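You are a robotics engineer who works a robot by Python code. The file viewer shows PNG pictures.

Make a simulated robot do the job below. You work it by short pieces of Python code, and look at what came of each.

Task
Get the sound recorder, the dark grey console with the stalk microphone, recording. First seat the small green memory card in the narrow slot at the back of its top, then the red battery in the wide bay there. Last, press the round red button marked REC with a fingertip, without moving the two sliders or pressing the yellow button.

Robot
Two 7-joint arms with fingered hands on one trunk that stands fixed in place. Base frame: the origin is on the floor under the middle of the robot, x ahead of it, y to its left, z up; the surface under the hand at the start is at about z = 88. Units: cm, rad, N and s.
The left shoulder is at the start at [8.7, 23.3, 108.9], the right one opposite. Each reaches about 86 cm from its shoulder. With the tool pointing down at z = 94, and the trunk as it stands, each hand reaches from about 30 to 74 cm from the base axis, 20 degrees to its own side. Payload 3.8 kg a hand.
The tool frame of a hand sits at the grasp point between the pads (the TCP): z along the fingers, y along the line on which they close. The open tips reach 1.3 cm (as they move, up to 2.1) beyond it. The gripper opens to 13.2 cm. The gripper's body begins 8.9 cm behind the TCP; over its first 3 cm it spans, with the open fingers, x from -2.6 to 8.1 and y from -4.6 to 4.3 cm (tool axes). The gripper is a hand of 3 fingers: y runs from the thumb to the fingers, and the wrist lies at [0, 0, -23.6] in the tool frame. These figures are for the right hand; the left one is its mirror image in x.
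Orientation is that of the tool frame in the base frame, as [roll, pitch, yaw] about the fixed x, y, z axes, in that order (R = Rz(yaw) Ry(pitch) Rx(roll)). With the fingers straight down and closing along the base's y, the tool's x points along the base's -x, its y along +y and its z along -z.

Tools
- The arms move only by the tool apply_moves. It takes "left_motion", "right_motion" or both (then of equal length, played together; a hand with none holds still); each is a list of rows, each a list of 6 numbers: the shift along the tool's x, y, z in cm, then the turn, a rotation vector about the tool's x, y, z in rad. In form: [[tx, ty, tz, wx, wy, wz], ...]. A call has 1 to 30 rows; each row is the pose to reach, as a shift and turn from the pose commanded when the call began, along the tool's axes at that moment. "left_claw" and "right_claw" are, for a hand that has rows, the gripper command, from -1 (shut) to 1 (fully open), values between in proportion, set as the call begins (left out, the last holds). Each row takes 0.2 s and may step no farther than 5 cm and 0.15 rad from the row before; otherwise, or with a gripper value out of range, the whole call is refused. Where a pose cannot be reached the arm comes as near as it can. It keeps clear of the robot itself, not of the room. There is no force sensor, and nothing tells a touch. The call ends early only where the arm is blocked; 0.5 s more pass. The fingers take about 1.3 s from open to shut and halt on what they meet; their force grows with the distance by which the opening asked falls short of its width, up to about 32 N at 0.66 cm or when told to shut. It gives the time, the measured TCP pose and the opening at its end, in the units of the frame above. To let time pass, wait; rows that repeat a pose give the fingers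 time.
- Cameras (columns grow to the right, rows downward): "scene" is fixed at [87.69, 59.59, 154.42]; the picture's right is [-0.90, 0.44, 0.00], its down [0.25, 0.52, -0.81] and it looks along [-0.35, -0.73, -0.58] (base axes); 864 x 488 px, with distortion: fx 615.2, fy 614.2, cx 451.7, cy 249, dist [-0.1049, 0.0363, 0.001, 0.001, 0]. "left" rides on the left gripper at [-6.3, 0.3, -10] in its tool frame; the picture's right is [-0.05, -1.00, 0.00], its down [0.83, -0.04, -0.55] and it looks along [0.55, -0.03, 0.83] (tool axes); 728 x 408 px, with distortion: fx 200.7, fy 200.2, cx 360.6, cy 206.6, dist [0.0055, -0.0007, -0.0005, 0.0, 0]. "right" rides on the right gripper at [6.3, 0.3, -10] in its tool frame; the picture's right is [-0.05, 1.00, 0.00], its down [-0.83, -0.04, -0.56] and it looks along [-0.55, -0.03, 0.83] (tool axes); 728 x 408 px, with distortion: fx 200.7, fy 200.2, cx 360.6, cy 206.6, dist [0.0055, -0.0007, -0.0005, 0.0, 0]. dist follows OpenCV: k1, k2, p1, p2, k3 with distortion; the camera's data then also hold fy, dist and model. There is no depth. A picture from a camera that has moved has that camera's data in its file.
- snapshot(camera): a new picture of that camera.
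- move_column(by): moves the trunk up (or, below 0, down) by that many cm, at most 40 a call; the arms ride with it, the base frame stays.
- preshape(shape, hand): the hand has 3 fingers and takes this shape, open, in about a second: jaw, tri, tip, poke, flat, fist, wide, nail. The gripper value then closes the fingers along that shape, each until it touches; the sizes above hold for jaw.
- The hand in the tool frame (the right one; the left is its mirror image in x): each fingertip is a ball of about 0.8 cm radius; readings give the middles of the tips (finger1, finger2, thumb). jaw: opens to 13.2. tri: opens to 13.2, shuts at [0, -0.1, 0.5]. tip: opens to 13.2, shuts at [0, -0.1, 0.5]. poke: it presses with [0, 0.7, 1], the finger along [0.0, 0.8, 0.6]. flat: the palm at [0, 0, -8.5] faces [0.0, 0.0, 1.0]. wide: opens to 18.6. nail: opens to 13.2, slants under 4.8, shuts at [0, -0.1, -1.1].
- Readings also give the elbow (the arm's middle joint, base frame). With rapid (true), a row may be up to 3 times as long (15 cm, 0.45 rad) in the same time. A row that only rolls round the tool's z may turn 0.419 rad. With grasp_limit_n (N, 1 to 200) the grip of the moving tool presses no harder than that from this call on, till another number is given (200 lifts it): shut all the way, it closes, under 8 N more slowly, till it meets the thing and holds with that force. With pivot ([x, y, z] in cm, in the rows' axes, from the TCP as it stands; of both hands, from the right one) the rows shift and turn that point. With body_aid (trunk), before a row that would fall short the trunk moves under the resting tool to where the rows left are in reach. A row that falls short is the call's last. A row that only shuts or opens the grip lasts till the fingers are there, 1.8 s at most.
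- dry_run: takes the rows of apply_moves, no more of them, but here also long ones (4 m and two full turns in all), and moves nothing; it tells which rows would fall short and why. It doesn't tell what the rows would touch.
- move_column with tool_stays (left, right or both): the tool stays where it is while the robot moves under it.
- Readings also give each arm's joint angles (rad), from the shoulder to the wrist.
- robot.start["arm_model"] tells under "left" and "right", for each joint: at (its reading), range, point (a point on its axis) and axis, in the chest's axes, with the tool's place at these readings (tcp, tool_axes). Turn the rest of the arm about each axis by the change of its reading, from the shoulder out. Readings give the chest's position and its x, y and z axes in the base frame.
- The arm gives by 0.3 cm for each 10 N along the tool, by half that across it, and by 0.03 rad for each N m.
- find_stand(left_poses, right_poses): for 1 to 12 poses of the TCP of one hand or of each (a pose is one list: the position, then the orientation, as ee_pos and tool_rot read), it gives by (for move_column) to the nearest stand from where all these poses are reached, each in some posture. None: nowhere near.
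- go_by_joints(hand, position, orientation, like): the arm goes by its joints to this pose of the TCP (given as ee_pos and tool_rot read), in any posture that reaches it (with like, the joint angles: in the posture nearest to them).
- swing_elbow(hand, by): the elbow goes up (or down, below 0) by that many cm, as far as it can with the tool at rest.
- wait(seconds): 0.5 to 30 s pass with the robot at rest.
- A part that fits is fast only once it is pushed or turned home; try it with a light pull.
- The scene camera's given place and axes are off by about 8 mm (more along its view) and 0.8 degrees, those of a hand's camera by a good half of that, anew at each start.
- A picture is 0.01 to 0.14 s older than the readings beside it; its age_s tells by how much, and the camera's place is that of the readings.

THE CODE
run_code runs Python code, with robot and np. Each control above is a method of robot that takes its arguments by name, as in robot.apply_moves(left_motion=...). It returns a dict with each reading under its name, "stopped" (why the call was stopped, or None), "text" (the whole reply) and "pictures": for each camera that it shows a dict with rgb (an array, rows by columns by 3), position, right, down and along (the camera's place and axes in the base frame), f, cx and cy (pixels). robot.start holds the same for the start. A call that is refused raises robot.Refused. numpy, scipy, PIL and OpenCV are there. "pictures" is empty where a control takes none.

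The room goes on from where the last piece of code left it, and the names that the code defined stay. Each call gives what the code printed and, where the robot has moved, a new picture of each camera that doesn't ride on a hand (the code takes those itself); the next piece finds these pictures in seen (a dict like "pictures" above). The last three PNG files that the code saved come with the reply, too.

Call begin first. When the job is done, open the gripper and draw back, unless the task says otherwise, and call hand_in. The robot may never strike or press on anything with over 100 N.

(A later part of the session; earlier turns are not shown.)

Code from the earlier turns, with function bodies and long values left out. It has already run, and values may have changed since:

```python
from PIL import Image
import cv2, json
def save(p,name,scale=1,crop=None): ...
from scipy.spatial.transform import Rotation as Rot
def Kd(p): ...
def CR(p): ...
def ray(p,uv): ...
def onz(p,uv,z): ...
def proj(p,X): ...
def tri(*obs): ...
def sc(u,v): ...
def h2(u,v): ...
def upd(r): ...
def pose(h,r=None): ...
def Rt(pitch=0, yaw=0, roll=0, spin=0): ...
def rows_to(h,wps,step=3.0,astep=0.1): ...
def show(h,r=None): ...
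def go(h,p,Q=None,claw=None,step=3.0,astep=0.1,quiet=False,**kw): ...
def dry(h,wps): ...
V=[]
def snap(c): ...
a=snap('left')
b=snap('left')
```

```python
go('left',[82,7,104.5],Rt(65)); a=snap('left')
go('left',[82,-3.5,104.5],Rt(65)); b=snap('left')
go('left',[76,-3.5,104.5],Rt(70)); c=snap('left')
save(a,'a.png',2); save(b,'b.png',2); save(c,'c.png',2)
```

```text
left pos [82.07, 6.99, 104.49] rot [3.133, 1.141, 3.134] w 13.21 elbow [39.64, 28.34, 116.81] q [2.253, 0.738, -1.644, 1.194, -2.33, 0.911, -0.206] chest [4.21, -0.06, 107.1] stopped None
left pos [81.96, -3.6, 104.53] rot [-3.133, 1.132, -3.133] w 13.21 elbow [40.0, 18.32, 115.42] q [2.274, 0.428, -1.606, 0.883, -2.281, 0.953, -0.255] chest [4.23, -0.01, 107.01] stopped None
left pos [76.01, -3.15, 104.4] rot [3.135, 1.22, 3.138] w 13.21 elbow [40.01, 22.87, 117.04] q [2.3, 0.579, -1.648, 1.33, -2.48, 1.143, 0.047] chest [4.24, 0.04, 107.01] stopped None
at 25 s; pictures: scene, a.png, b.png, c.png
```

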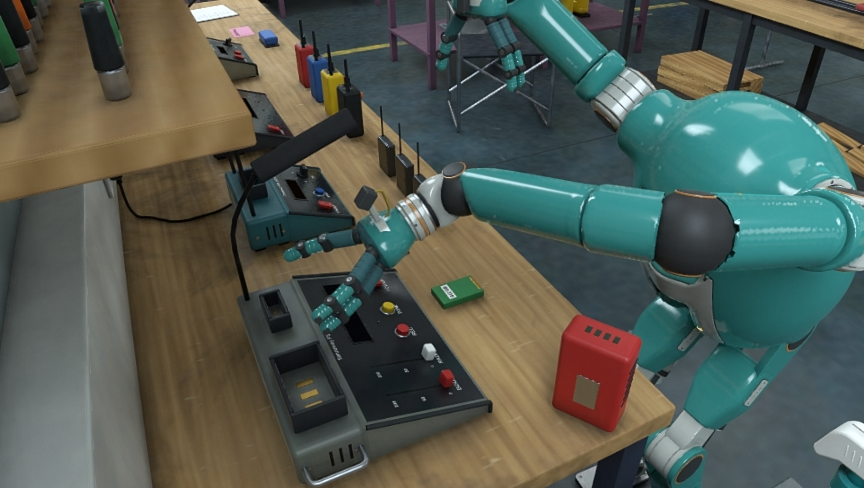

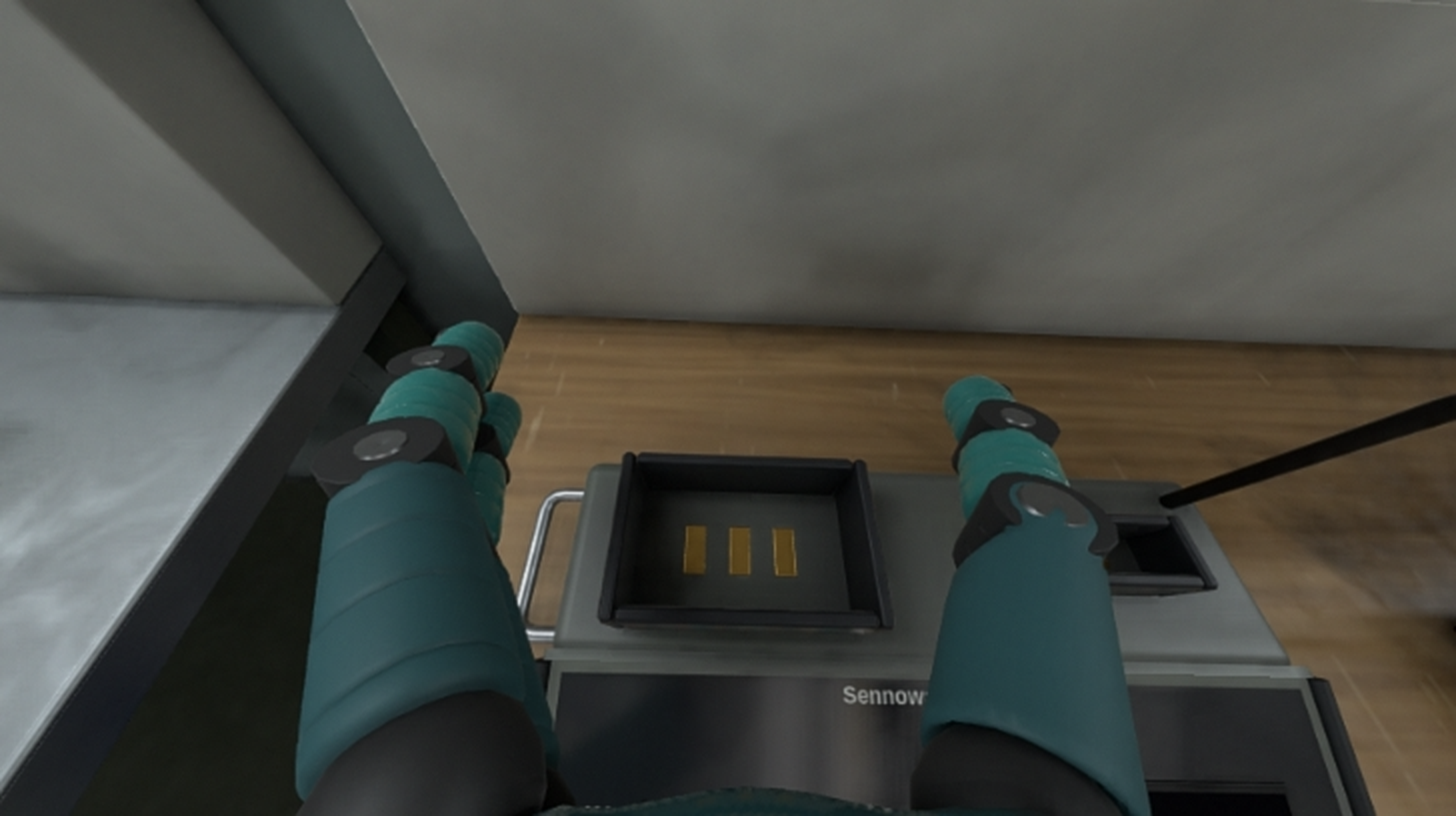

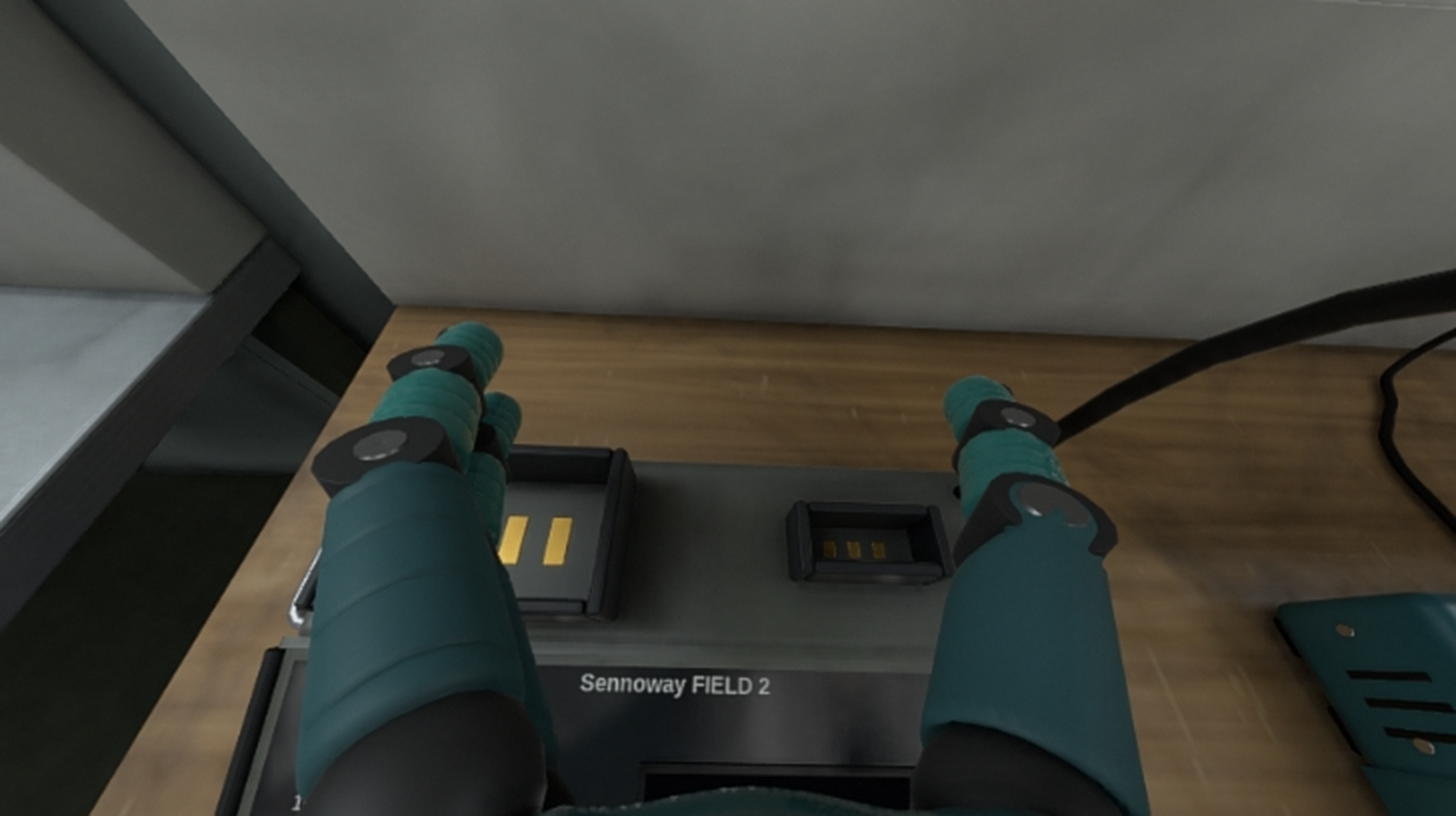

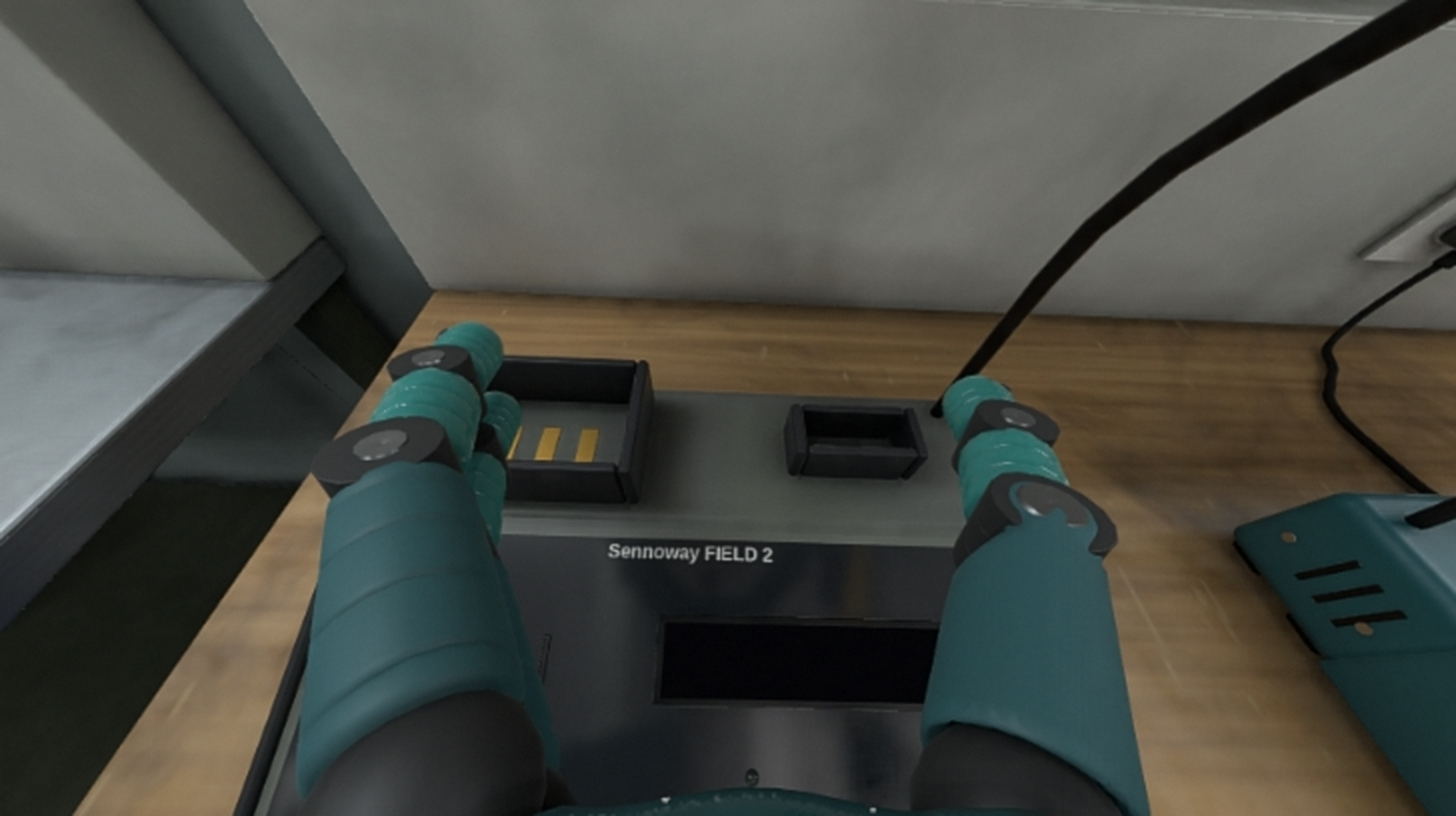

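```python
go('left',[66,-2,108],Rt(50,yaw=-15)); snap('left')
go('left',[56,-4,106],Rt(25,yaw=20)); snap('left')
go('left',[53,-6,104],Rt(10,yaw=-40)); snap('left')
go('left',[53,-8,104],Rt(0,yaw=15,roll=-10)); snap('left')
go('left',[53,-10,100],Rt(0)); a=snap('left')
snap('scene')
save(a,'a.png',2)
for p in V: print(p['id'],p['cam'],p['position'],p['along'], (p['tQ'].T@(p['position']-p['tp']) if 'tp' in p else ''))
```

```text
left pos [66.03, -2.15, 108.18] rot [-3.141, 0.874, 2.874] w 13.21 elbow [37.11, 30.24, 122.39] q [2.414, 0.843, -1.511, 1.616, -1.929, 1.133, -0.374] chest [4.05, 0.09, 107.35] stopped None
left pos [55.89, -4.08, 105.79] rot [3.139, 0.435, -2.793] w 13.21 elbow [36.91, 21.07, 124.78] q [2.512, 0.555, -1.482, 1.344, -1.501, 1.653, 0.075] chest [4.0, 0.03, 107.63] stopped None
left pos [53.24, -5.89, 104.1] rot [3.14, 0.175, 2.442] w 13.21 elbow [38.87, 23.68, 120.9] q [2.353, 0.62, -1.286, 1.332, -1.335, 1.609, -1.007] chest [4.01, 0.01, 107.63] stopped None
left pos [52.97, -8.0, 103.86] rot [-2.965, -0.001, -2.877] w 13.21 elbow [38.31, 22.2, 121.56] q [2.409, 0.579, -1.36, 1.211, -1.187, 1.562, -0.113] chest [4.17, -0.01, 107.16] stopped None
left pos [52.94, -10.11, 100.12] rot [3.137, -0.003, -3.141] w 13.21 elbow [38.02, 15.37, 119.42] q [2.403, 0.367, -1.414, 0.976, -1.227, 1.689, -0.428] chest [4.17, -0.03, 107.16] stopped None
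0 scene [ 87.69  59.59 154.42] [-0.35 -0.73 -0.58] 
1 left [ 53.31  19.54 122.85] [-0.55 -0.03 -0.83] [ -6.35   0.19 -10.09]
2 right [ 34.2  -16.99 132.4 ] [ 0.55 -0.03 -0.83] [  6.15   0.31 -10.17]
3 right [ 45.8   -3.66 128.33] [ 0.55 -0.03 -0.83] [  6.29   0.25 -10.16]
4 right [ 45.6   -7.91 114.06] [ 0.56 -0.03 -0.83] [  6.37   0.18 -10.2 ]
5 right [ 48.83  -9.42 115.5 ] [ 0.29  0.13 -0.95] [  6.37   0.32 -10.18]
6 right [ 44.71  -2.66 116.19] [ 0.47 -0.3  -0.83] [  6.17   0.41 -10.09]
7 right [ 48.86  -1.65 118.12] [ 0.55 -0.03 -0.84] [  6.35   0.23 -10.18]
8 right [ 58.08   0.24 114.96] [ 0.69 -0.03 -0.73] [  6.27   0.44 -10.1 ]
9 right [ 52.43  -2.68 121.46] [ 0.33 -0.03 -0.94] [  6.34   0.35 -10.14]
10 right [ 35.62  -9.34 119.26] [ 0.8  -0.03 -0.59] [  6.3    0.4  -10.14]
11 right [ 34.14 -26.5  130.09] [ 0.51  0.21 -0.83] [  6.25   0.44 -10.26]
12 left [ 56.38  12.04 122.99] [-0.4  -0.03 -0.92] [ -6.42   0.33 -10.08]
13 left [ 56.55   1.61 119.7 ] [-0.23  0.05 -0.97] [ -6.34   0.3  -10.26]
14 left [ 63.34   3.3  123.75] [ 0.19 -0.03 -0.98] [ -6.37   0.28 -10.04]
15 left [ 74.32   4.42 122.24] [ 0.36 -0.03 -0.93] [ -6.43   0.32 -10.11]
16 left [ 75.6    7.24 114.34] [ 0.53 -0.03 -0.85] [-6.26  0.29 -9.99]
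17 left [ 75.62  -3.15 114.52] [ 0.52 -0.03 -0.85] [-6.35  0.42 -9.98]
18 left [ 68.85  -2.99 113.82] [ 0.59 -0.03 -0.81] [-6.39  0.2  -9.96]
19 left [ 62.51  -0.83 119.5 ] [ 0.26 -0.1  -0.96] [ -6.28   0.34 -10.14]
20 left [ 57.4   -3.42 117.63] [-0.13 -0.08 -0.99] [ -6.48   0.13 -10.04]
21 left [ 56.96  -8.65 115.08] [-0.32  0.23 -0.92] [ -6.46   0.3  -10.01]
22 left [ 58.49  -4.41 113.86] [-0.49 -0.31 -0.81] [ -6.26   0.23 -10.21]
23 left [ 59.27  -9.83 110.08] [-0.56 -0.02 -0.83] [-6.3   0.32 -9.98]
24 scene [ 87.69  59.59 154.42] [-0.35 -0.73 -0.58]
at 35 s; pictures: scene, a.png
```

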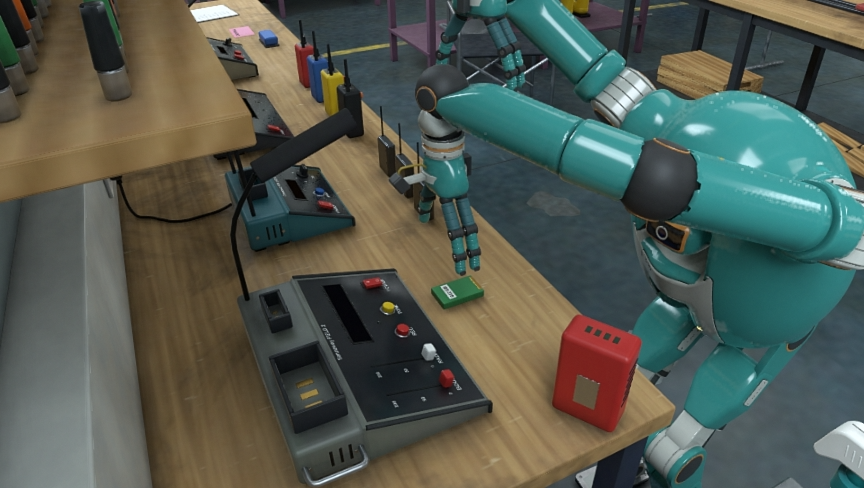

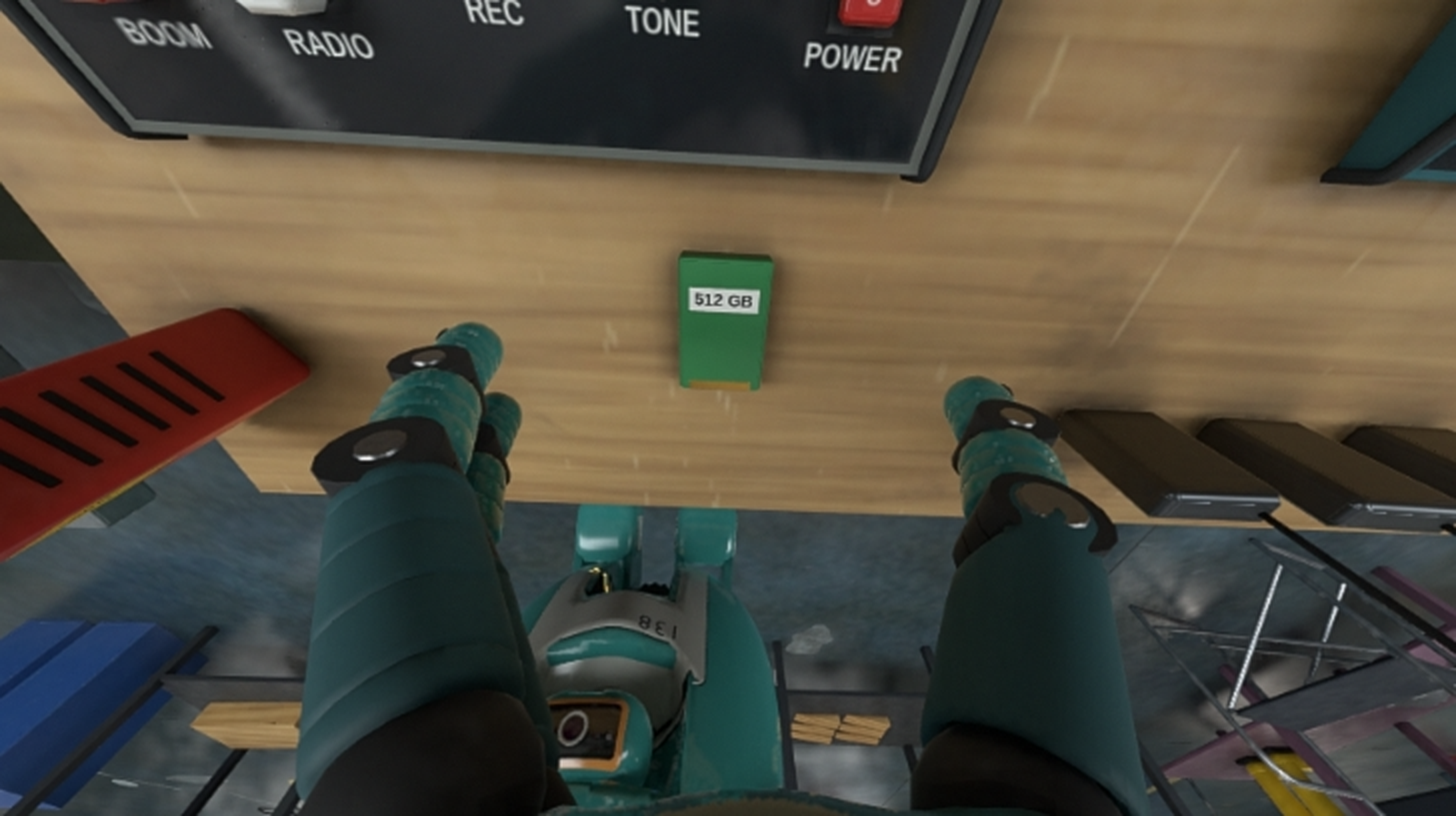

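```python
import itertools,time
from scipy.optimize import least_squares
from scipy.sparse import lil_matrix
def handmask(c):
    m=np.full((408,728),255,np.uint8)
    if c=='left':
        polys=[[(430,310),(510,310),(530,390),(565,780),(565,816),(285,816),(300,450)],[(935,365),(1020,365),(1125,520),(1160,816),(900,816)],[(280,775),(1160,775),(1160,816),(280,816)]]
    else:
        polys=[[(430,355),(515,355),(560,816),(305,816),(330,510)],[(930,300),(1060,310),(1135,430),(1170,816),(875,816),(910,380)],[(305,735),(1170,735),(1170,816),(305,816)]]
    for q in polys: cv2.fillPoly(m,[(np.array(q)/2).astype(np.int32)],0)
    return m
def feats(p):
    g=cv2.cvtColor(np.asarray(p['rgb']).astype(np.uint8),cv2.COLOR_RGB2GRAY)
    g=cv2.resize(g,None,fx=2,fy=2,interpolation=cv2.INTER_CUBIC)
    m=cv2.resize(handmask(p['cam']),None,fx=2,fy=2,interpolation=cv2.INTER_NEAREST) if p['cam']!='scene' else None
    s=cv2.SIFT_create(nfeatures=2500,contrastThreshold=0.012,enable_precise_upscale=True)
    k,d=s.detectAndCompute(g,m)
    uv=np.array([x.pt for x in k]); uv=(uv+.5)/2-.5
    d=np.sqrt(d/(d.sum(1,keepdims=True)+1e-9)).astype(np.float32)
    K,dd=Kd(p); n=cv2.undistortPoints(uv[:,None].astype(float),K,dd)[:,0]
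    return uv,n,d,np.array([x.size/2 for x in k])
t=time.time()
F={p['id']:feats(p) for p in V}
def wr(p,n):
    v=np.c_[n,np.ones(len(n))]@CR(p).T; return v/np.linalg.norm(v,axis=1,keepdims=True)
def tri2(o1,v1,o2,v2):
    w=o1-o2; b=(v1*v2).sum(1); d=v1@w; e=v2@w; den=1-b*b+1e-12
    s=(b*e-d)/den; t=(e-b*d)/den
    A=o1+v1*s[:,None];B=o2+v2*t[:,None]
    return (A+B)/2,np.linalg.norm(A-B,axis=1),s,t
bf=cv2.BFMatcher()
M=[]
for i,j in itertools.combinations(range(len(V)),2):
    if np.linalg.norm(V[i]['position']-V[j]['position'])<3: continue
    mm=bf.knnMatch(F[i][2],F[j][2],k=2)
    g=np.array([(a.queryIdx,a.trainIdx) for a,b in mm if a.distance<0.72*b.distance])
    if len(g)==0: continue
    X,e,s,tt=tri2(V[i]['position'],wr(V[i],F[i][1][g[:,0]]),V[j]['position'],wr(V[j],F[j][1][g[:,1]]))
    thr=0.15+0.006*(s+tt)/2 if V[i]['cam']==V[j]['cam'] else 2.5
    ok=(e<thr+0.2)&(s>8)&(tt>8)&(X[:,2]>86)&(X[:,2]<106)&(X[:,0]>36)&(X[:,0]<100)&(X[:,1]<25)&(X[:,1]>-60)&(F[i][3][g[:,0]]<10)&(F[j][3][g[:,1]]<10)
    for a,b in g[ok]: M.append((i,a,j,b))
print(len(M),time.time()-t)
from collections import Counter
print(Counter((V[i]['cam'],V[j]['cam']) for i,a,j,b in M))
print(Counter([i for i,a,j,b in M]+[j for i,a,j,b in M]))
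```

```text
8186 46.38616943359375
Counter({('right', 'right'): 3032, ('right', 'left'): 2404, ('left', 'left'): 2393, ('scene', 'left'): 94, ('left', 'right'): 82, ('left', 'scene'): 78, ('scene', 'right'): 60, ('right', 'scene'): 43})
Counter({5: 1172, 7: 1136, 9: 1136, 3: 1114, 4: 1046, 14: 1004, 19: 997, 6: 971, 20: 864, 13: 863, 21: 749, 10: 734, 22: 640, 12: 607, 2: 584, 23: 463, 8: 419, 18: 347, 11: 341, 15: 281, 1: 251, 17: 247, 0: 154, 16: 131, 24: 121})
at 35 s; pictures: none, as the robot has not moved
```

```python
par={}
def find(a):
    while par.setdefault(a,a)!=a:
        par[a]=par[par[a]]; a=par[a]
    return a
for i,a,j,b in M: par[find((i,a))]=find((j,b))
G={}
for k in list(par): G.setdefault(find(k),[]).append(k)
TR=[]
for g in G.values():
    ids=[i for i,a in g]
    if len(set(ids))<len(ids): continue
    if len(g)<3: continue
    TR.append([(i,F[i][1][a]) for i,a in g])
print(len(TR),sum(len(t) for t in TR))
NV=len(V); camidx={'left':0,'right':1,'scene':2}
def ortho(A):
    U,_,W=np.linalg.svd(A); return U@W
C0=np.array([ortho(CR(p)) for p in V]); O0=np.array([p['position'] for p in V]); ci=np.array([camidx[p['cam']] for p in V])
def cams(x):
    m=x[:18].reshape(3,6); d=x[18:18+6*NV].reshape(NV,6)
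    t=m[ci,:3]+d[:,:3]; w=m[ci,3:]+d[:,3:]
    return O0+np.einsum('nij,nj->ni',C0,t), C0@Rot.from_rotvec(w).as_matrix()
def BA(TR,x,sp=0.07,sr=0.003,iters=12,X=None):
    vi=np.array([i for t in TR for i,n in t]); nn=np.array([n for t in TR for i,n in t]); pi=np.array([k for k,t in enumerate(TR) for _ in t])
    ff=np.array([p['f'] for p in V])[vi]; sig=np.where(ci[vi]==2,0.7,0.35)
    NP=len(TR); nx=len(x)
    prior=np.r_[[.4]*3+[.008]*3,[.4]*3+[.008]*3,[1.]*3+[.015]*3,np.concatenate([([sp]*3+[sr]*3) if c!=2 else [1e-4]*3+[1e-6]*3 for c in ci])]
    O,C=cams(x)
    v=np.einsum('nij,nj->ni',C[vi],np.c_[nn,np.ones(len(nn))]); v/=np.linalg.norm(v,axis=1,keepdims=True)
    Mm=np.eye(3)-v[:,:,None]*v[:,None,:]; A=np.zeros((NP,3,3)); b=np.zeros((NP,3))
    np.add.at(A,pi,Mm); np.add.at(b,pi,np.einsum('nij,nj->ni',Mm,O[vi])); X=np.linalg.solve(A,b[...,None])[...,0]
    for it in range(iters):
        O,C=cams(x); Y=np.einsum('nji,nj->ni',C[vi],X[pi]-O[vi]); z=Y[:,2]
        r=(Y[:,:2]/z[:,None]-nn)*(ff/sig)[:,None]
        Jp=np.zeros((len(r),2,3)); Jp[:,0,0]=1/z; Jp[:,1,1]=1/z; Jp[:,:,2]=-Y[:,:2]/z[:,None]**2; Jp*=(ff/sig)[:,None,None]
        e=np.linalg.norm(r,axis=1); k=max(1.5,20/(it+1)**1.5); w=1/np.sqrt(1+(e/k)**2)
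        Jp*=w[:,None,None]; rw=r*w[:,None]
        JX=Jp@C[vi].transpose(0,2,1)
        Sk=np.zeros((len(r),3,3)); Sk[:,0,1]=-Y[:,2];Sk[:,0,2]=Y[:,1];Sk[:,1,0]=Y[:,2];Sk[:,1,2]=-Y[:,0];Sk[:,2,0]=-Y[:,1];Sk[:,2,1]=Y[:,0]
        Jc=np.concatenate([-Jp,Jp@Sk],2)
        J=np.zeros((len(r),2,nx)); ar=np.arange(len(r))
        for q in range(6):
            J[ar,:,ci[vi]*6+q]=Jc[:,:,q]; J[ar,:,18+vi*6+q]=Jc[:,:,q]
        J2=J.reshape(-1,nx); H=J2.T@J2+np.diag(1/prior**2); g=J2.T@rw.ravel()+x/prior**2
        Hp=np.zeros((NP,3,3))+1e-3*np.eye(3); np.add.at(Hp,pi,JX.transpose(0,2,1)@JX); gp=np.zeros((NP,3)); np.add.at(gp,pi,np.einsum('nij,ni->nj',JX,rw))
        W=np.zeros((NP,3,nx)); np.add.at(W,pi,JX.transpose(0,2,1)@J); Hi=np.linalg.inv(Hp)
        HW=Hi@W; Sx=H-W.reshape(-1,nx).T@HW.reshape(-1,nx); gs=g-HW.reshape(-1,nx).T@gp.ravel()
        dx=-np.linalg.solve(Sx,gs); X=X-np.einsum('nij,nj->ni',Hi,gp)-HW@dx; x=x+dx
    return x,X,e*sig,pi,vi,np.sqrt(np.diag(np.linalg.inv(Sx)))
x=np.zeros(18+6*NV)
x,X,e,pi,vi,sd=BA(TR,x)
TR2=[]
for k,t in enumerate(TR):
    ee=e[pi==k]; t2=[o for o,q in zip(t,ee) if q<(2 if ci[o[0]]==2 else 1.0)]
    if len(t2)>=3: TR2.append(t2)
x,X,e,pi,vi,sd=BA(TR2,x)
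np.set_printoptions(precision=3)
print(len(TR2),np.median(e),Counter(ci[vi]))
print(x[:18].reshape(3,6)*[1,1,1,100,100,100]); print(sd[:18].reshape(3,6)*[1,1,1,100,100,100]); print(x[18:].reshape(-1,6)*[1,1,1,100,100,100])
tb=X[(X[:,2]<88.7)&(X[:,2]>87)]; co=np.linalg.lstsq(np.c_[np.ones(len(tb)),tb[:,0]-53,tb[:,1]+10],tb[:,2],rcond=None)[0]; print(len(tb),np.median(tb[:,2]),co)
```

```text
812 3784
714 0.1792799773814538 Counter({np.int64(1): 1718, np.int64(0): 1511, np.int64(2): 53})
[[-0.093 -0.062  0.008 -0.626 -0.519  0.646]
 [ 0.064  0.281 -0.072 -0.536  0.681 -0.023]
 [ 0.209 -0.104  0.465 -0.594  1.771  1.343]]
[[0.062 0.041 0.053 0.17  0.134 0.134]
 [0.064 0.051 0.057 0.169 0.141 0.153]
 [0.203 0.241 0.201 0.248 0.214 0.226]]
[[-0.    -0.    -0.     0.    -0.     0.   ]
 [ 0.002  0.021  0.017 -0.144 -0.01   0.057]
 [ 0.002  0.012 -0.074  0.022 -0.002 -0.062]
 [ 0.026 -0.031  0.033  0.079 -0.141  0.14 ]
 [ 0.095  0.069  0.012 -0.009  0.156  0.091]
 [-0.065  0.012 -0.019  0.15   0.099 -0.083]
 [-0.026 -0.035  0.008  0.14   0.189 -0.203]
 [ 0.034  0.055  0.001  0.031  0.02   0.081]
 [-0.011  0.008 -0.002 -0.001  0.043  0.038]
 [ 0.041 -0.052  0.041 -0.25  -0.1    0.065]
 [-0.099 -0.006  0.011 -0.193 -0.14  -0.088]
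 [ 0.006 -0.024 -0.014 -0.045 -0.029  0.018]
 [-0.04   0.004  0.017 -0.126  0.039 -0.085]
 [ 0.034 -0.058 -0.012 -0.1   -0.026  0.014]
 [ 0.011  0.044 -0.038  0.215  0.122 -0.094]
 [ 0.036 -0.019  0.166  0.169 -0.03   0.038]
 [-0.017 -0.022 -0.016  0.148 -0.054 -0.084]
 [ 0.036  0.027 -0.033 -0.105 -0.025  0.206]
 [-0.01   0.02  -0.109  0.07  -0.03   0.105]
 [ 0.032 -0.061  0.101  0.271 -0.23   0.02 ]
 [-0.097  0.045 -0.085 -0.037 -0.099 -0.06 ]
 [-0.028  0.07   0.02  -0.248 -0.023  0.019]
 [ 0.018 -0.034  0.018 -0.136  0.057  0.   ]
 [ 0.02  -0.039 -0.045 -0.067  0.236 -0.046]
 [ 0.     0.     0.    -0.     0.     0.   ]]
324 88.14294407164284 [88.143 -0.002  0.001]
at 35 s; pictures: none, as the robot has not moved
```

```python
MOUNT=x[:18].reshape(3,6).copy()
O,C=cams(x)
def withpose(p,o,c):
    q=dict(p); q['position']=o; q['right'],q['down'],q['along']=c[:,0],c[:,1],c[:,2]; return q
W={p['id']:withpose(p,O[p['id']],C[p['id']]) for p in V}
def cal(p):
    m=MOUNT[camidx[p['cam']]]; c=ortho(CR(p))
    return withpose(p,p['position']+c@m[:3],c@Rot.from_rotvec(m[3:]).as_matrix())
def shot(c):
    p=cal(snap(c)); W[p['id']]=p; return p
def rect(p,org,eu,ev,nu,nv,s,gamma=1,grid=1):
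    # picture of plane: pixel (i,j) -> org+eu*i/s+ev*j/s
    ii,jj=np.meshgrid(np.arange(int(nu*s)),np.arange(int(nv*s)))
    X=np.array(org,float)+ii[...,None]/s*np.array(eu,float)+jj[...,None]/s*np.array(ev,float)
    uv=proj(p,X.reshape(-1,3)).reshape(*ii.shape,2).astype(np.float32)
    im=cv2.remap(np.asarray(p['rgb']).astype(np.uint8),uv[...,0],uv[...,1],cv2.INTER_CUBIC)
    im=(255*(im/255.)**gamma).astype(np.uint8)
    if grid:
        for a in np.arange(0,nu,grid):
            for b in np.arange(0,nv,grid): cv2.circle(im,(int(round(a*s)),int(round(b*s))),1,(0,255,255),-1)
    cv2.putText(im,str(p['id']),(5,20),0,0.7,(255,255,0),2)
    return im
def top(p,x1,y1,z,nx,ny,s,**k): return rect(p,[x1,y1,z],[0,-1,0],[-1,0,0],ny,nx,s,**k)
def mosaic(ims,n,name):
    while len(ims)%n: ims.append(np.zeros_like(ims[0]))
    Image.fromarray(np.vstack([np.hstack(ims[i:i+n]) for i in range(0,len(ims),n)])).save(name)
mosaic([top(W[i],57,-6,89.2,11,9,40) for i in [23,22,21,20,4,5,10,0]],4,'a.png')
def crop(p,X,half=40,s=8,gamma=1):
    u,v=np.round(proj(p,X)[0]).astype(int)
    im=Image.fromarray(np.asarray(p['rgb']).astype(np.uint8)).crop((u-half,v-half,u+half,v+half)).resize((2*half*s,2*half*s),Image.BICUBIC)
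    im=(255*(np.array(im)/255.)**gamma).astype(np.uint8)
    return im,(u-half,v-half,s)
mosaic([top(W[i],84,-5,98.3,8,10,45,gamma=0.6) for i in [17,18,19,15,8,0]],3,'b.png')
```

```text
at 35 s; pictures: a.png, b.png
```

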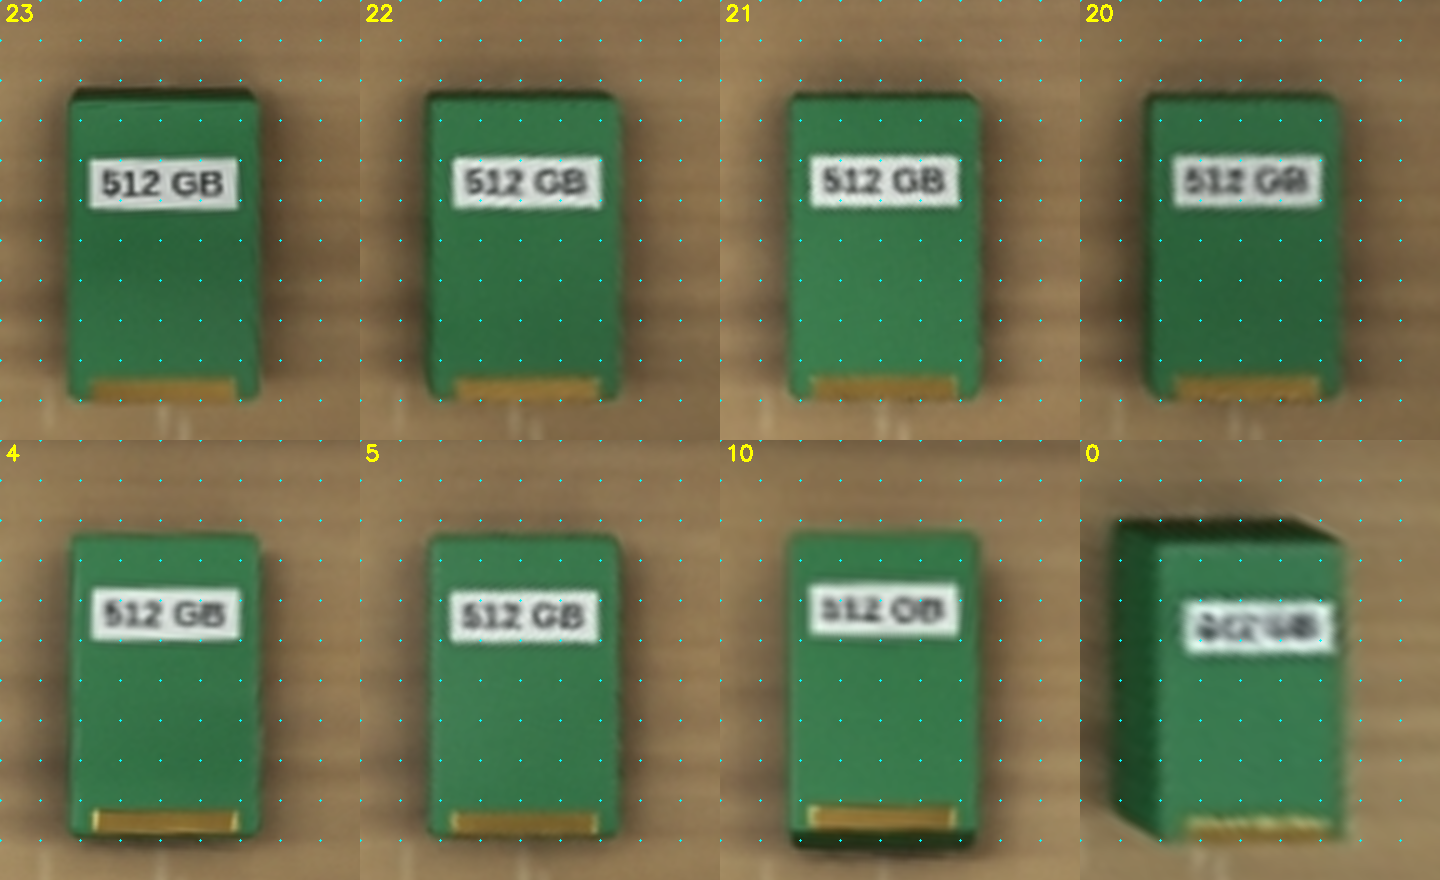

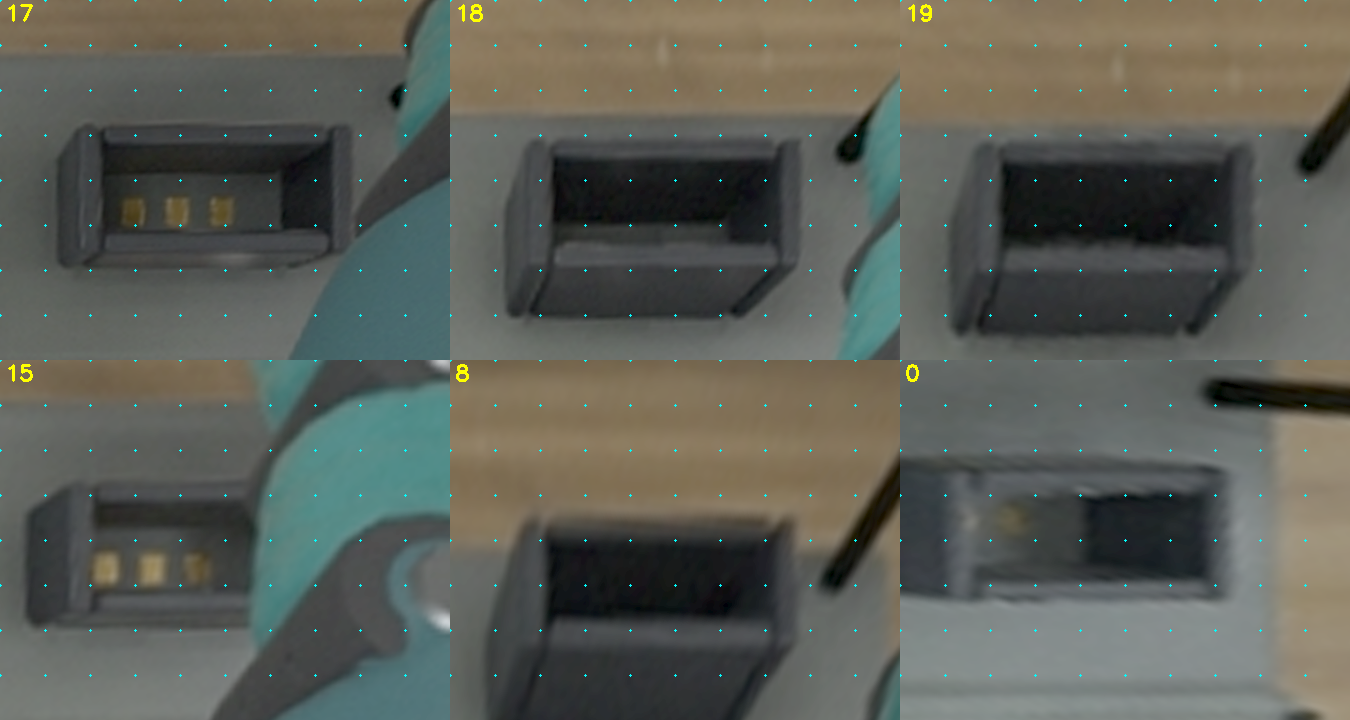

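```python
mosaic([top(W[i],84,-5,97.6,8,10,45,gamma=0.6) for i in [17,18,19,15,8,0]],3,'a.png')
mosaic([top(W[i],85,15,98.6,10,14,33,gamma=0.6) for i in [16,17,18,15,8,0]],3,'b.png')
mosaic([top(W[i],85,15,94.9,10,33,22,gamma=0.6) for i in [16,17,18,15,19,0]],2,'c.png')
```

```text
at 35 s; pictures: a.png, b.png, c.png
```

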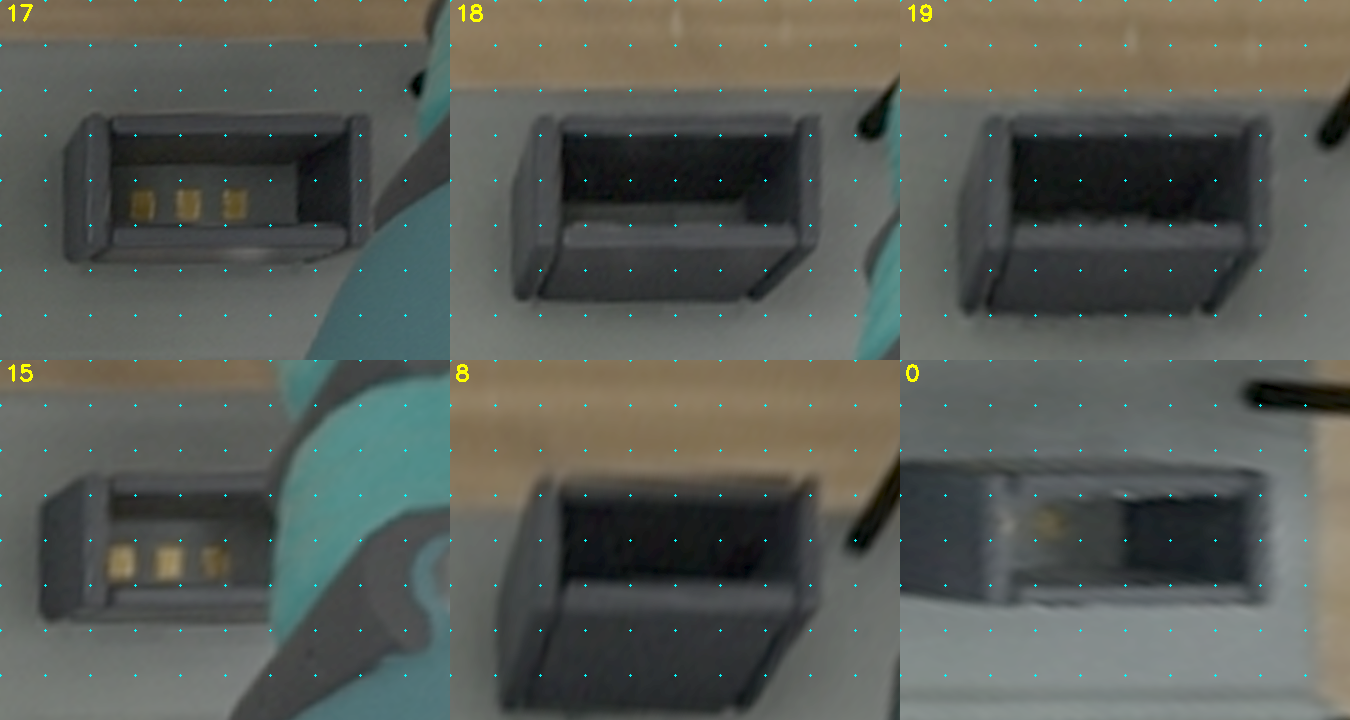

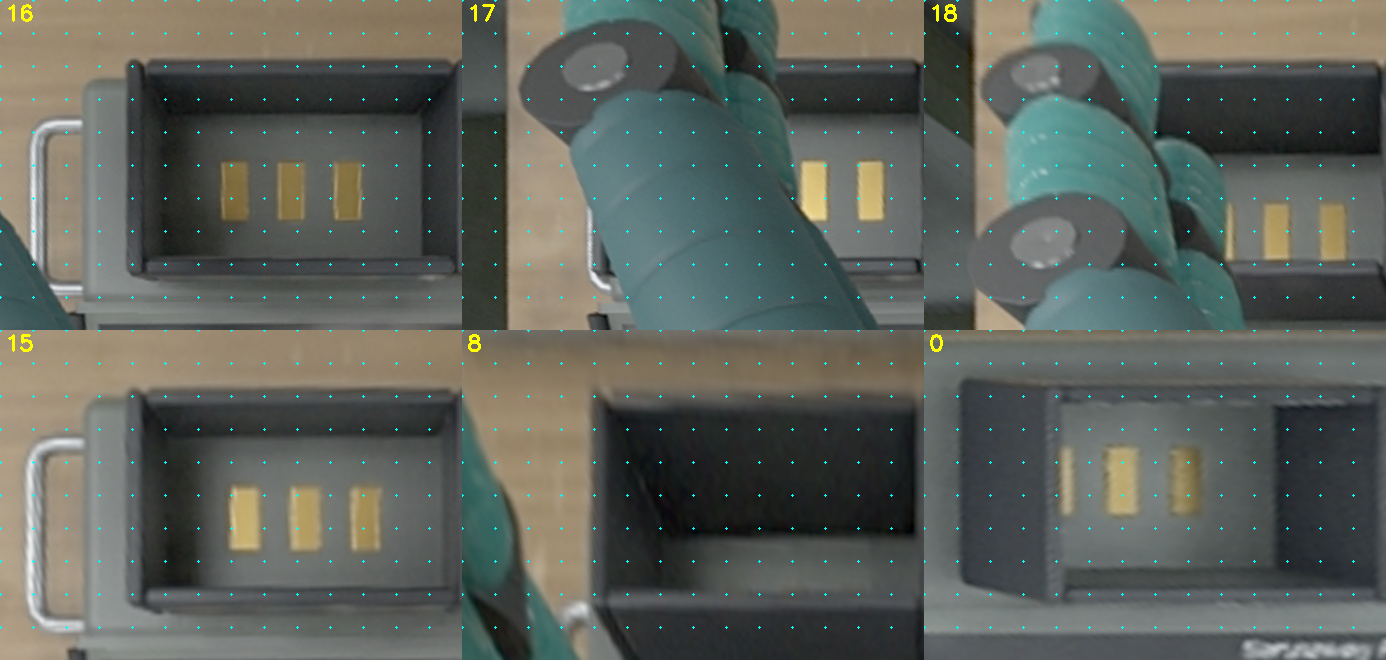

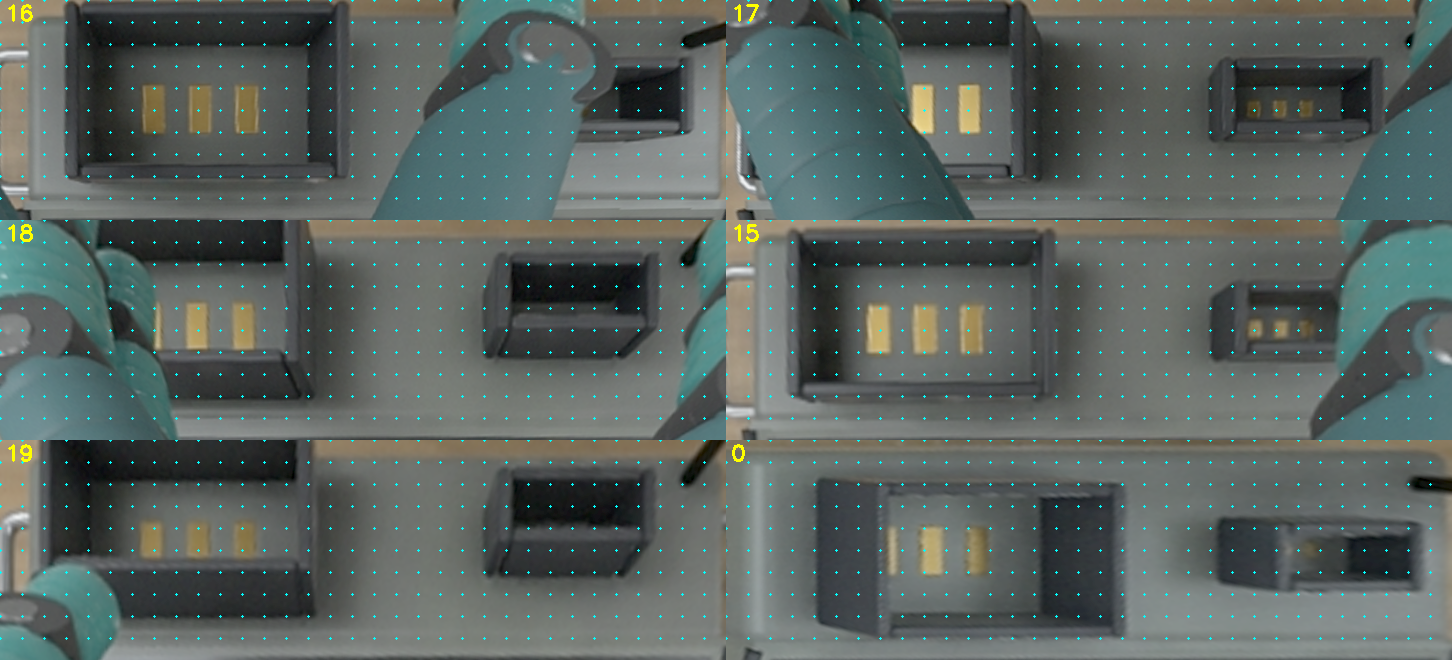

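```python
CMD={h:pose(h) for h in ['left','right']}
ERR={'left':[],'right':[]}
def rows_to(h,wps,step=3.0,astep=0.1):
    p0,Q0=CMD[h]; rows=[]; pa,Qa=p0,Q0
    for pb,Qb in wps:
        pb=pa if pb is None else np.array(pb,float); Qb=Qa if Qb is None else Qb
        rv=Rot.from_matrix(Qa.T@Qb).as_rotvec()
        n=max(1,int(np.ceil(max(np.linalg.norm(pb-pa)/step,np.linalg.norm(rv)/astep))))
        for i in range(1,n+1):
            t=i/n; p=pa+(pb-pa)*t; Q=Qa@Rot.from_rotvec(rv*t).as_matrix()
            rows.append([float(x) for x in list(Q0.T@(p-p0))+list(Rot.from_matrix(Q0.T@Q).as_rotvec())])
        pa,Qa=pb,Qb
    return rows
def go(h,p=None,Q=None,claw=None,step=3.0,astep=0.1,hold=0,**kw):
    p=CMD[h][0] if p is None else np.array(p,float); Q=CMD[h][1] if Q is None else Q
    rows=rows_to(h,[(p,Q)],step,astep); rows+= [rows[-1]]*hold
    assert len(rows)<=30,len(rows)
    a={h+'_motion':rows}
    if claw is not None: a[h+'_claw']=claw
    r=upd(robot.apply_moves(**a,**kw))
    pm,Qm=pose(h); er=np.r_[pm-p,Rot.from_matrix(Qm@Q.T).as_rotvec()]; ERR[h].append(er)
    print(h,'pos',pm,'err',er[:3].round(2),'deg',np.degrees(er[3:]).round(2),'w',r[h+'_width'],'tips',r[h+'_fingertips'],'elbow',r[h+'_elbow'],'stopped',r['stopped'])
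    if r['stopped']:
        CMD[h]=(pm,Qm); print(r['text'])
    else: CMD[h]=(p,Q)
    return r
def claw_for(w): return float(np.clip(2*w/13.2-1,-1,1))
go('left',[52.7,-10.1,99],Rt(0),claw=claw_for(4.8),hold=4)
go('left',[52.7,-10.1,97],claw=claw_for(5.5),hold=2)
go('left',[52.7,-10.1,95],claw=claw_for(6.6),hold=2)
go('left',[52.7,-10.1,93],step=1)
a=shot('left'); save(a,'a.png',2)
```

```text
left pos [ 52.6  -10.01  98.9 ] err [-0.1   0.09 -0.1 ] deg [-0.38 -0.06  0.21] w 5.91 tips [[-1.24, 3.41, 0.62], [1.25, 3.4, 0.55], [-0.02, -4.19, 0.55]] elbow [38.29, 16.47, 118.63] stopped None
left pos [ 52.73 -10.12  96.92] err [ 0.03 -0.02 -0.08] deg [-0.38 -0.17  0.21] w 5.39 tips [[-1.2, 3.49, 0.47], [1.21, 3.49, 0.48], [-0.05, -3.57, 0.48]] elbow [38.95, 16.34, 118.02] stopped None
left pos [ 52.71 -10.09  94.96] err [ 0.01  0.01 -0.04] deg [-0.38 -0.06  0.21] w 6.57 tips [[-1.24, 4.06, 0.54], [1.22, 4.15, 0.46], [0.01, -4.24, 0.42]] elbow [39.17, 17.03, 117.28] stopped None
left pos [ 52.72 -10.03  92.93] err [ 0.02  0.07 -0.07] deg [-0.38 -0.06  0.21] w 6.58 tips [[-1.24, 4.06, 0.54], [1.22, 4.15, 0.46], [0.01, -4.24, 0.42]] elbow [39.58, 17.13, 116.0] stopped None
at 38 s; pictures: scene, a.png
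```

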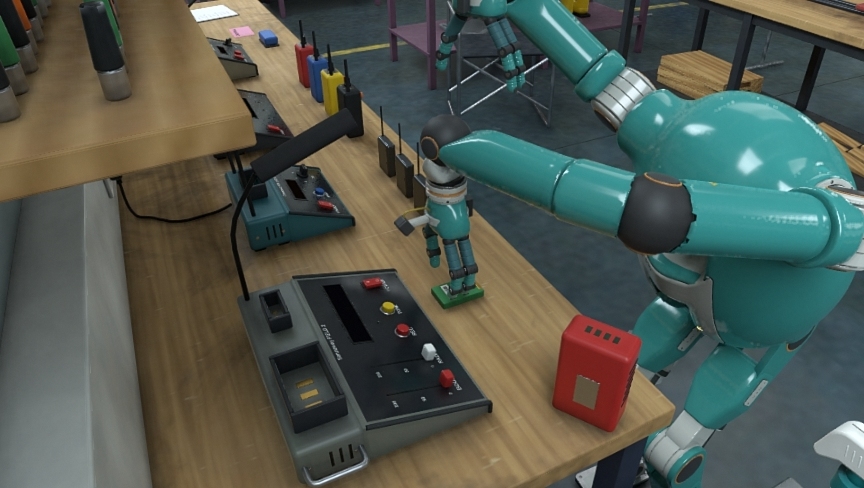

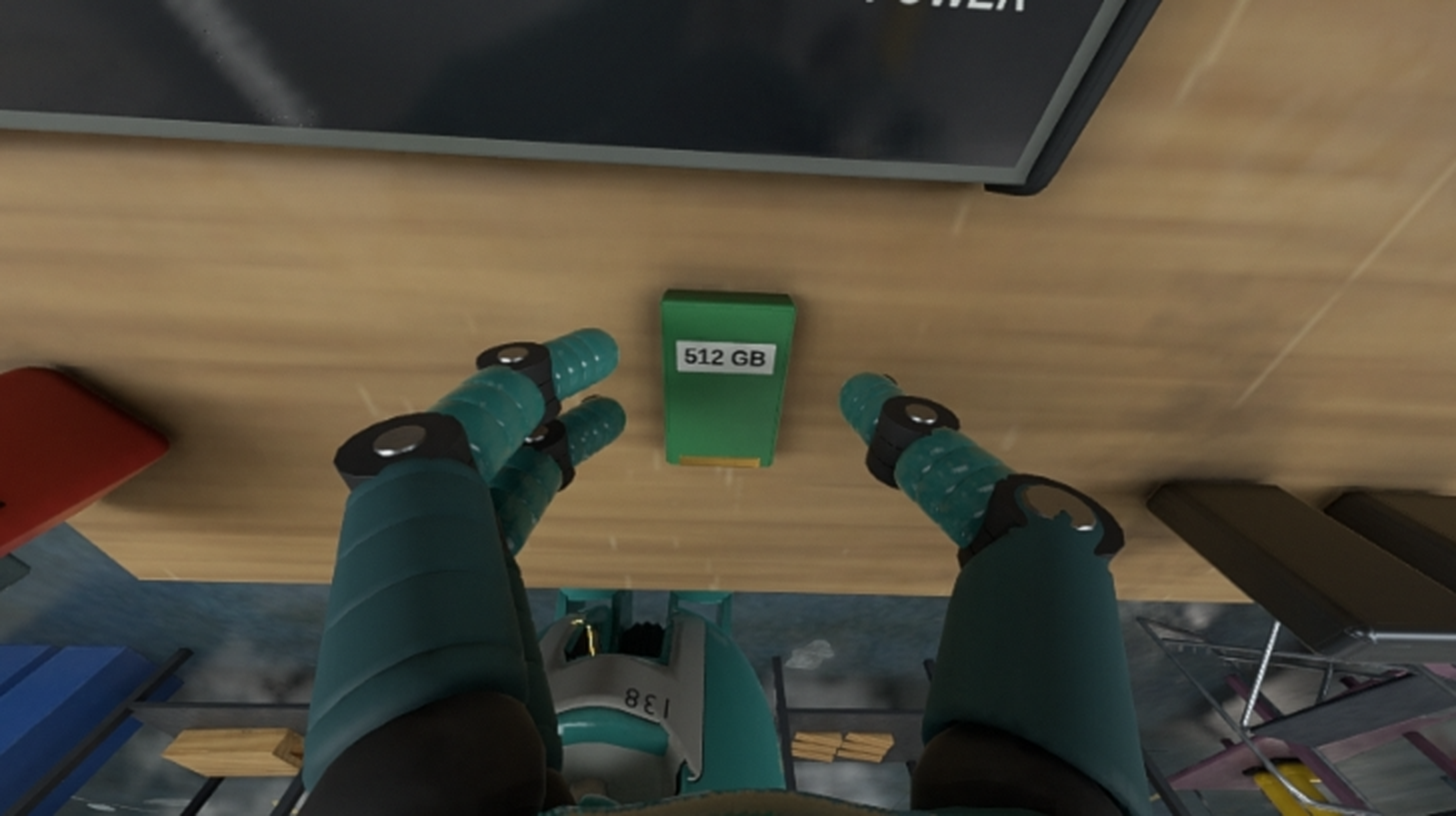

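```python
Qg=Rot.from_rotvec(np.radians([0.3,0.05,-0.15])).as_matrix()@Rt(0)
go('left',[52.7,-10.05,90.6],Qg,step=0.8,claw=claw_for(6.0))
go('left',[52.7,-10.05,89.9],step=0.4)
go('left',[52.7,-10.05,89.55],step=0.2)
a=shot('left'); save(a,'a.png',3,(220,80,520,300))
s=shot('scene'); save(s,'b.png',8,(410,240,510,320))
```

```text
left pos [ 52.71 -10.12  90.5 ] err [ 0.01 -0.07 -0.1 ] deg [-0.21 -0.28 -0.17] w 5.98 tips [[-1.19, 3.76, 0.56], [1.26, 3.76, 0.52], [-0.01, -3.91, 0.41]] elbow [40.16, 16.75, 115.0] stopped None
left pos [ 52.74 -10.08  89.83] err [ 0.04 -0.03 -0.07] deg [-0.34 -0.28 -0.17] w 5.98 tips [[-1.19, 3.76, 0.56], [1.26, 3.76, 0.52], [-0.01, -3.91, 0.41]] elbow [40.02, 17.02, 114.39] stopped None
left pos [ 52.72 -10.12  89.53] err [ 0.02 -0.07 -0.02] deg [-0.21 -0.28 -0.17] w 5.98 tips [[-1.19, 3.76, 0.56], [1.26, 3.76, 0.52], [-0.01, -3.91, 0.41]] elbow [39.85, 16.93, 114.39] stopped None
at 41 s; pictures: scene, a.png, b.png
```

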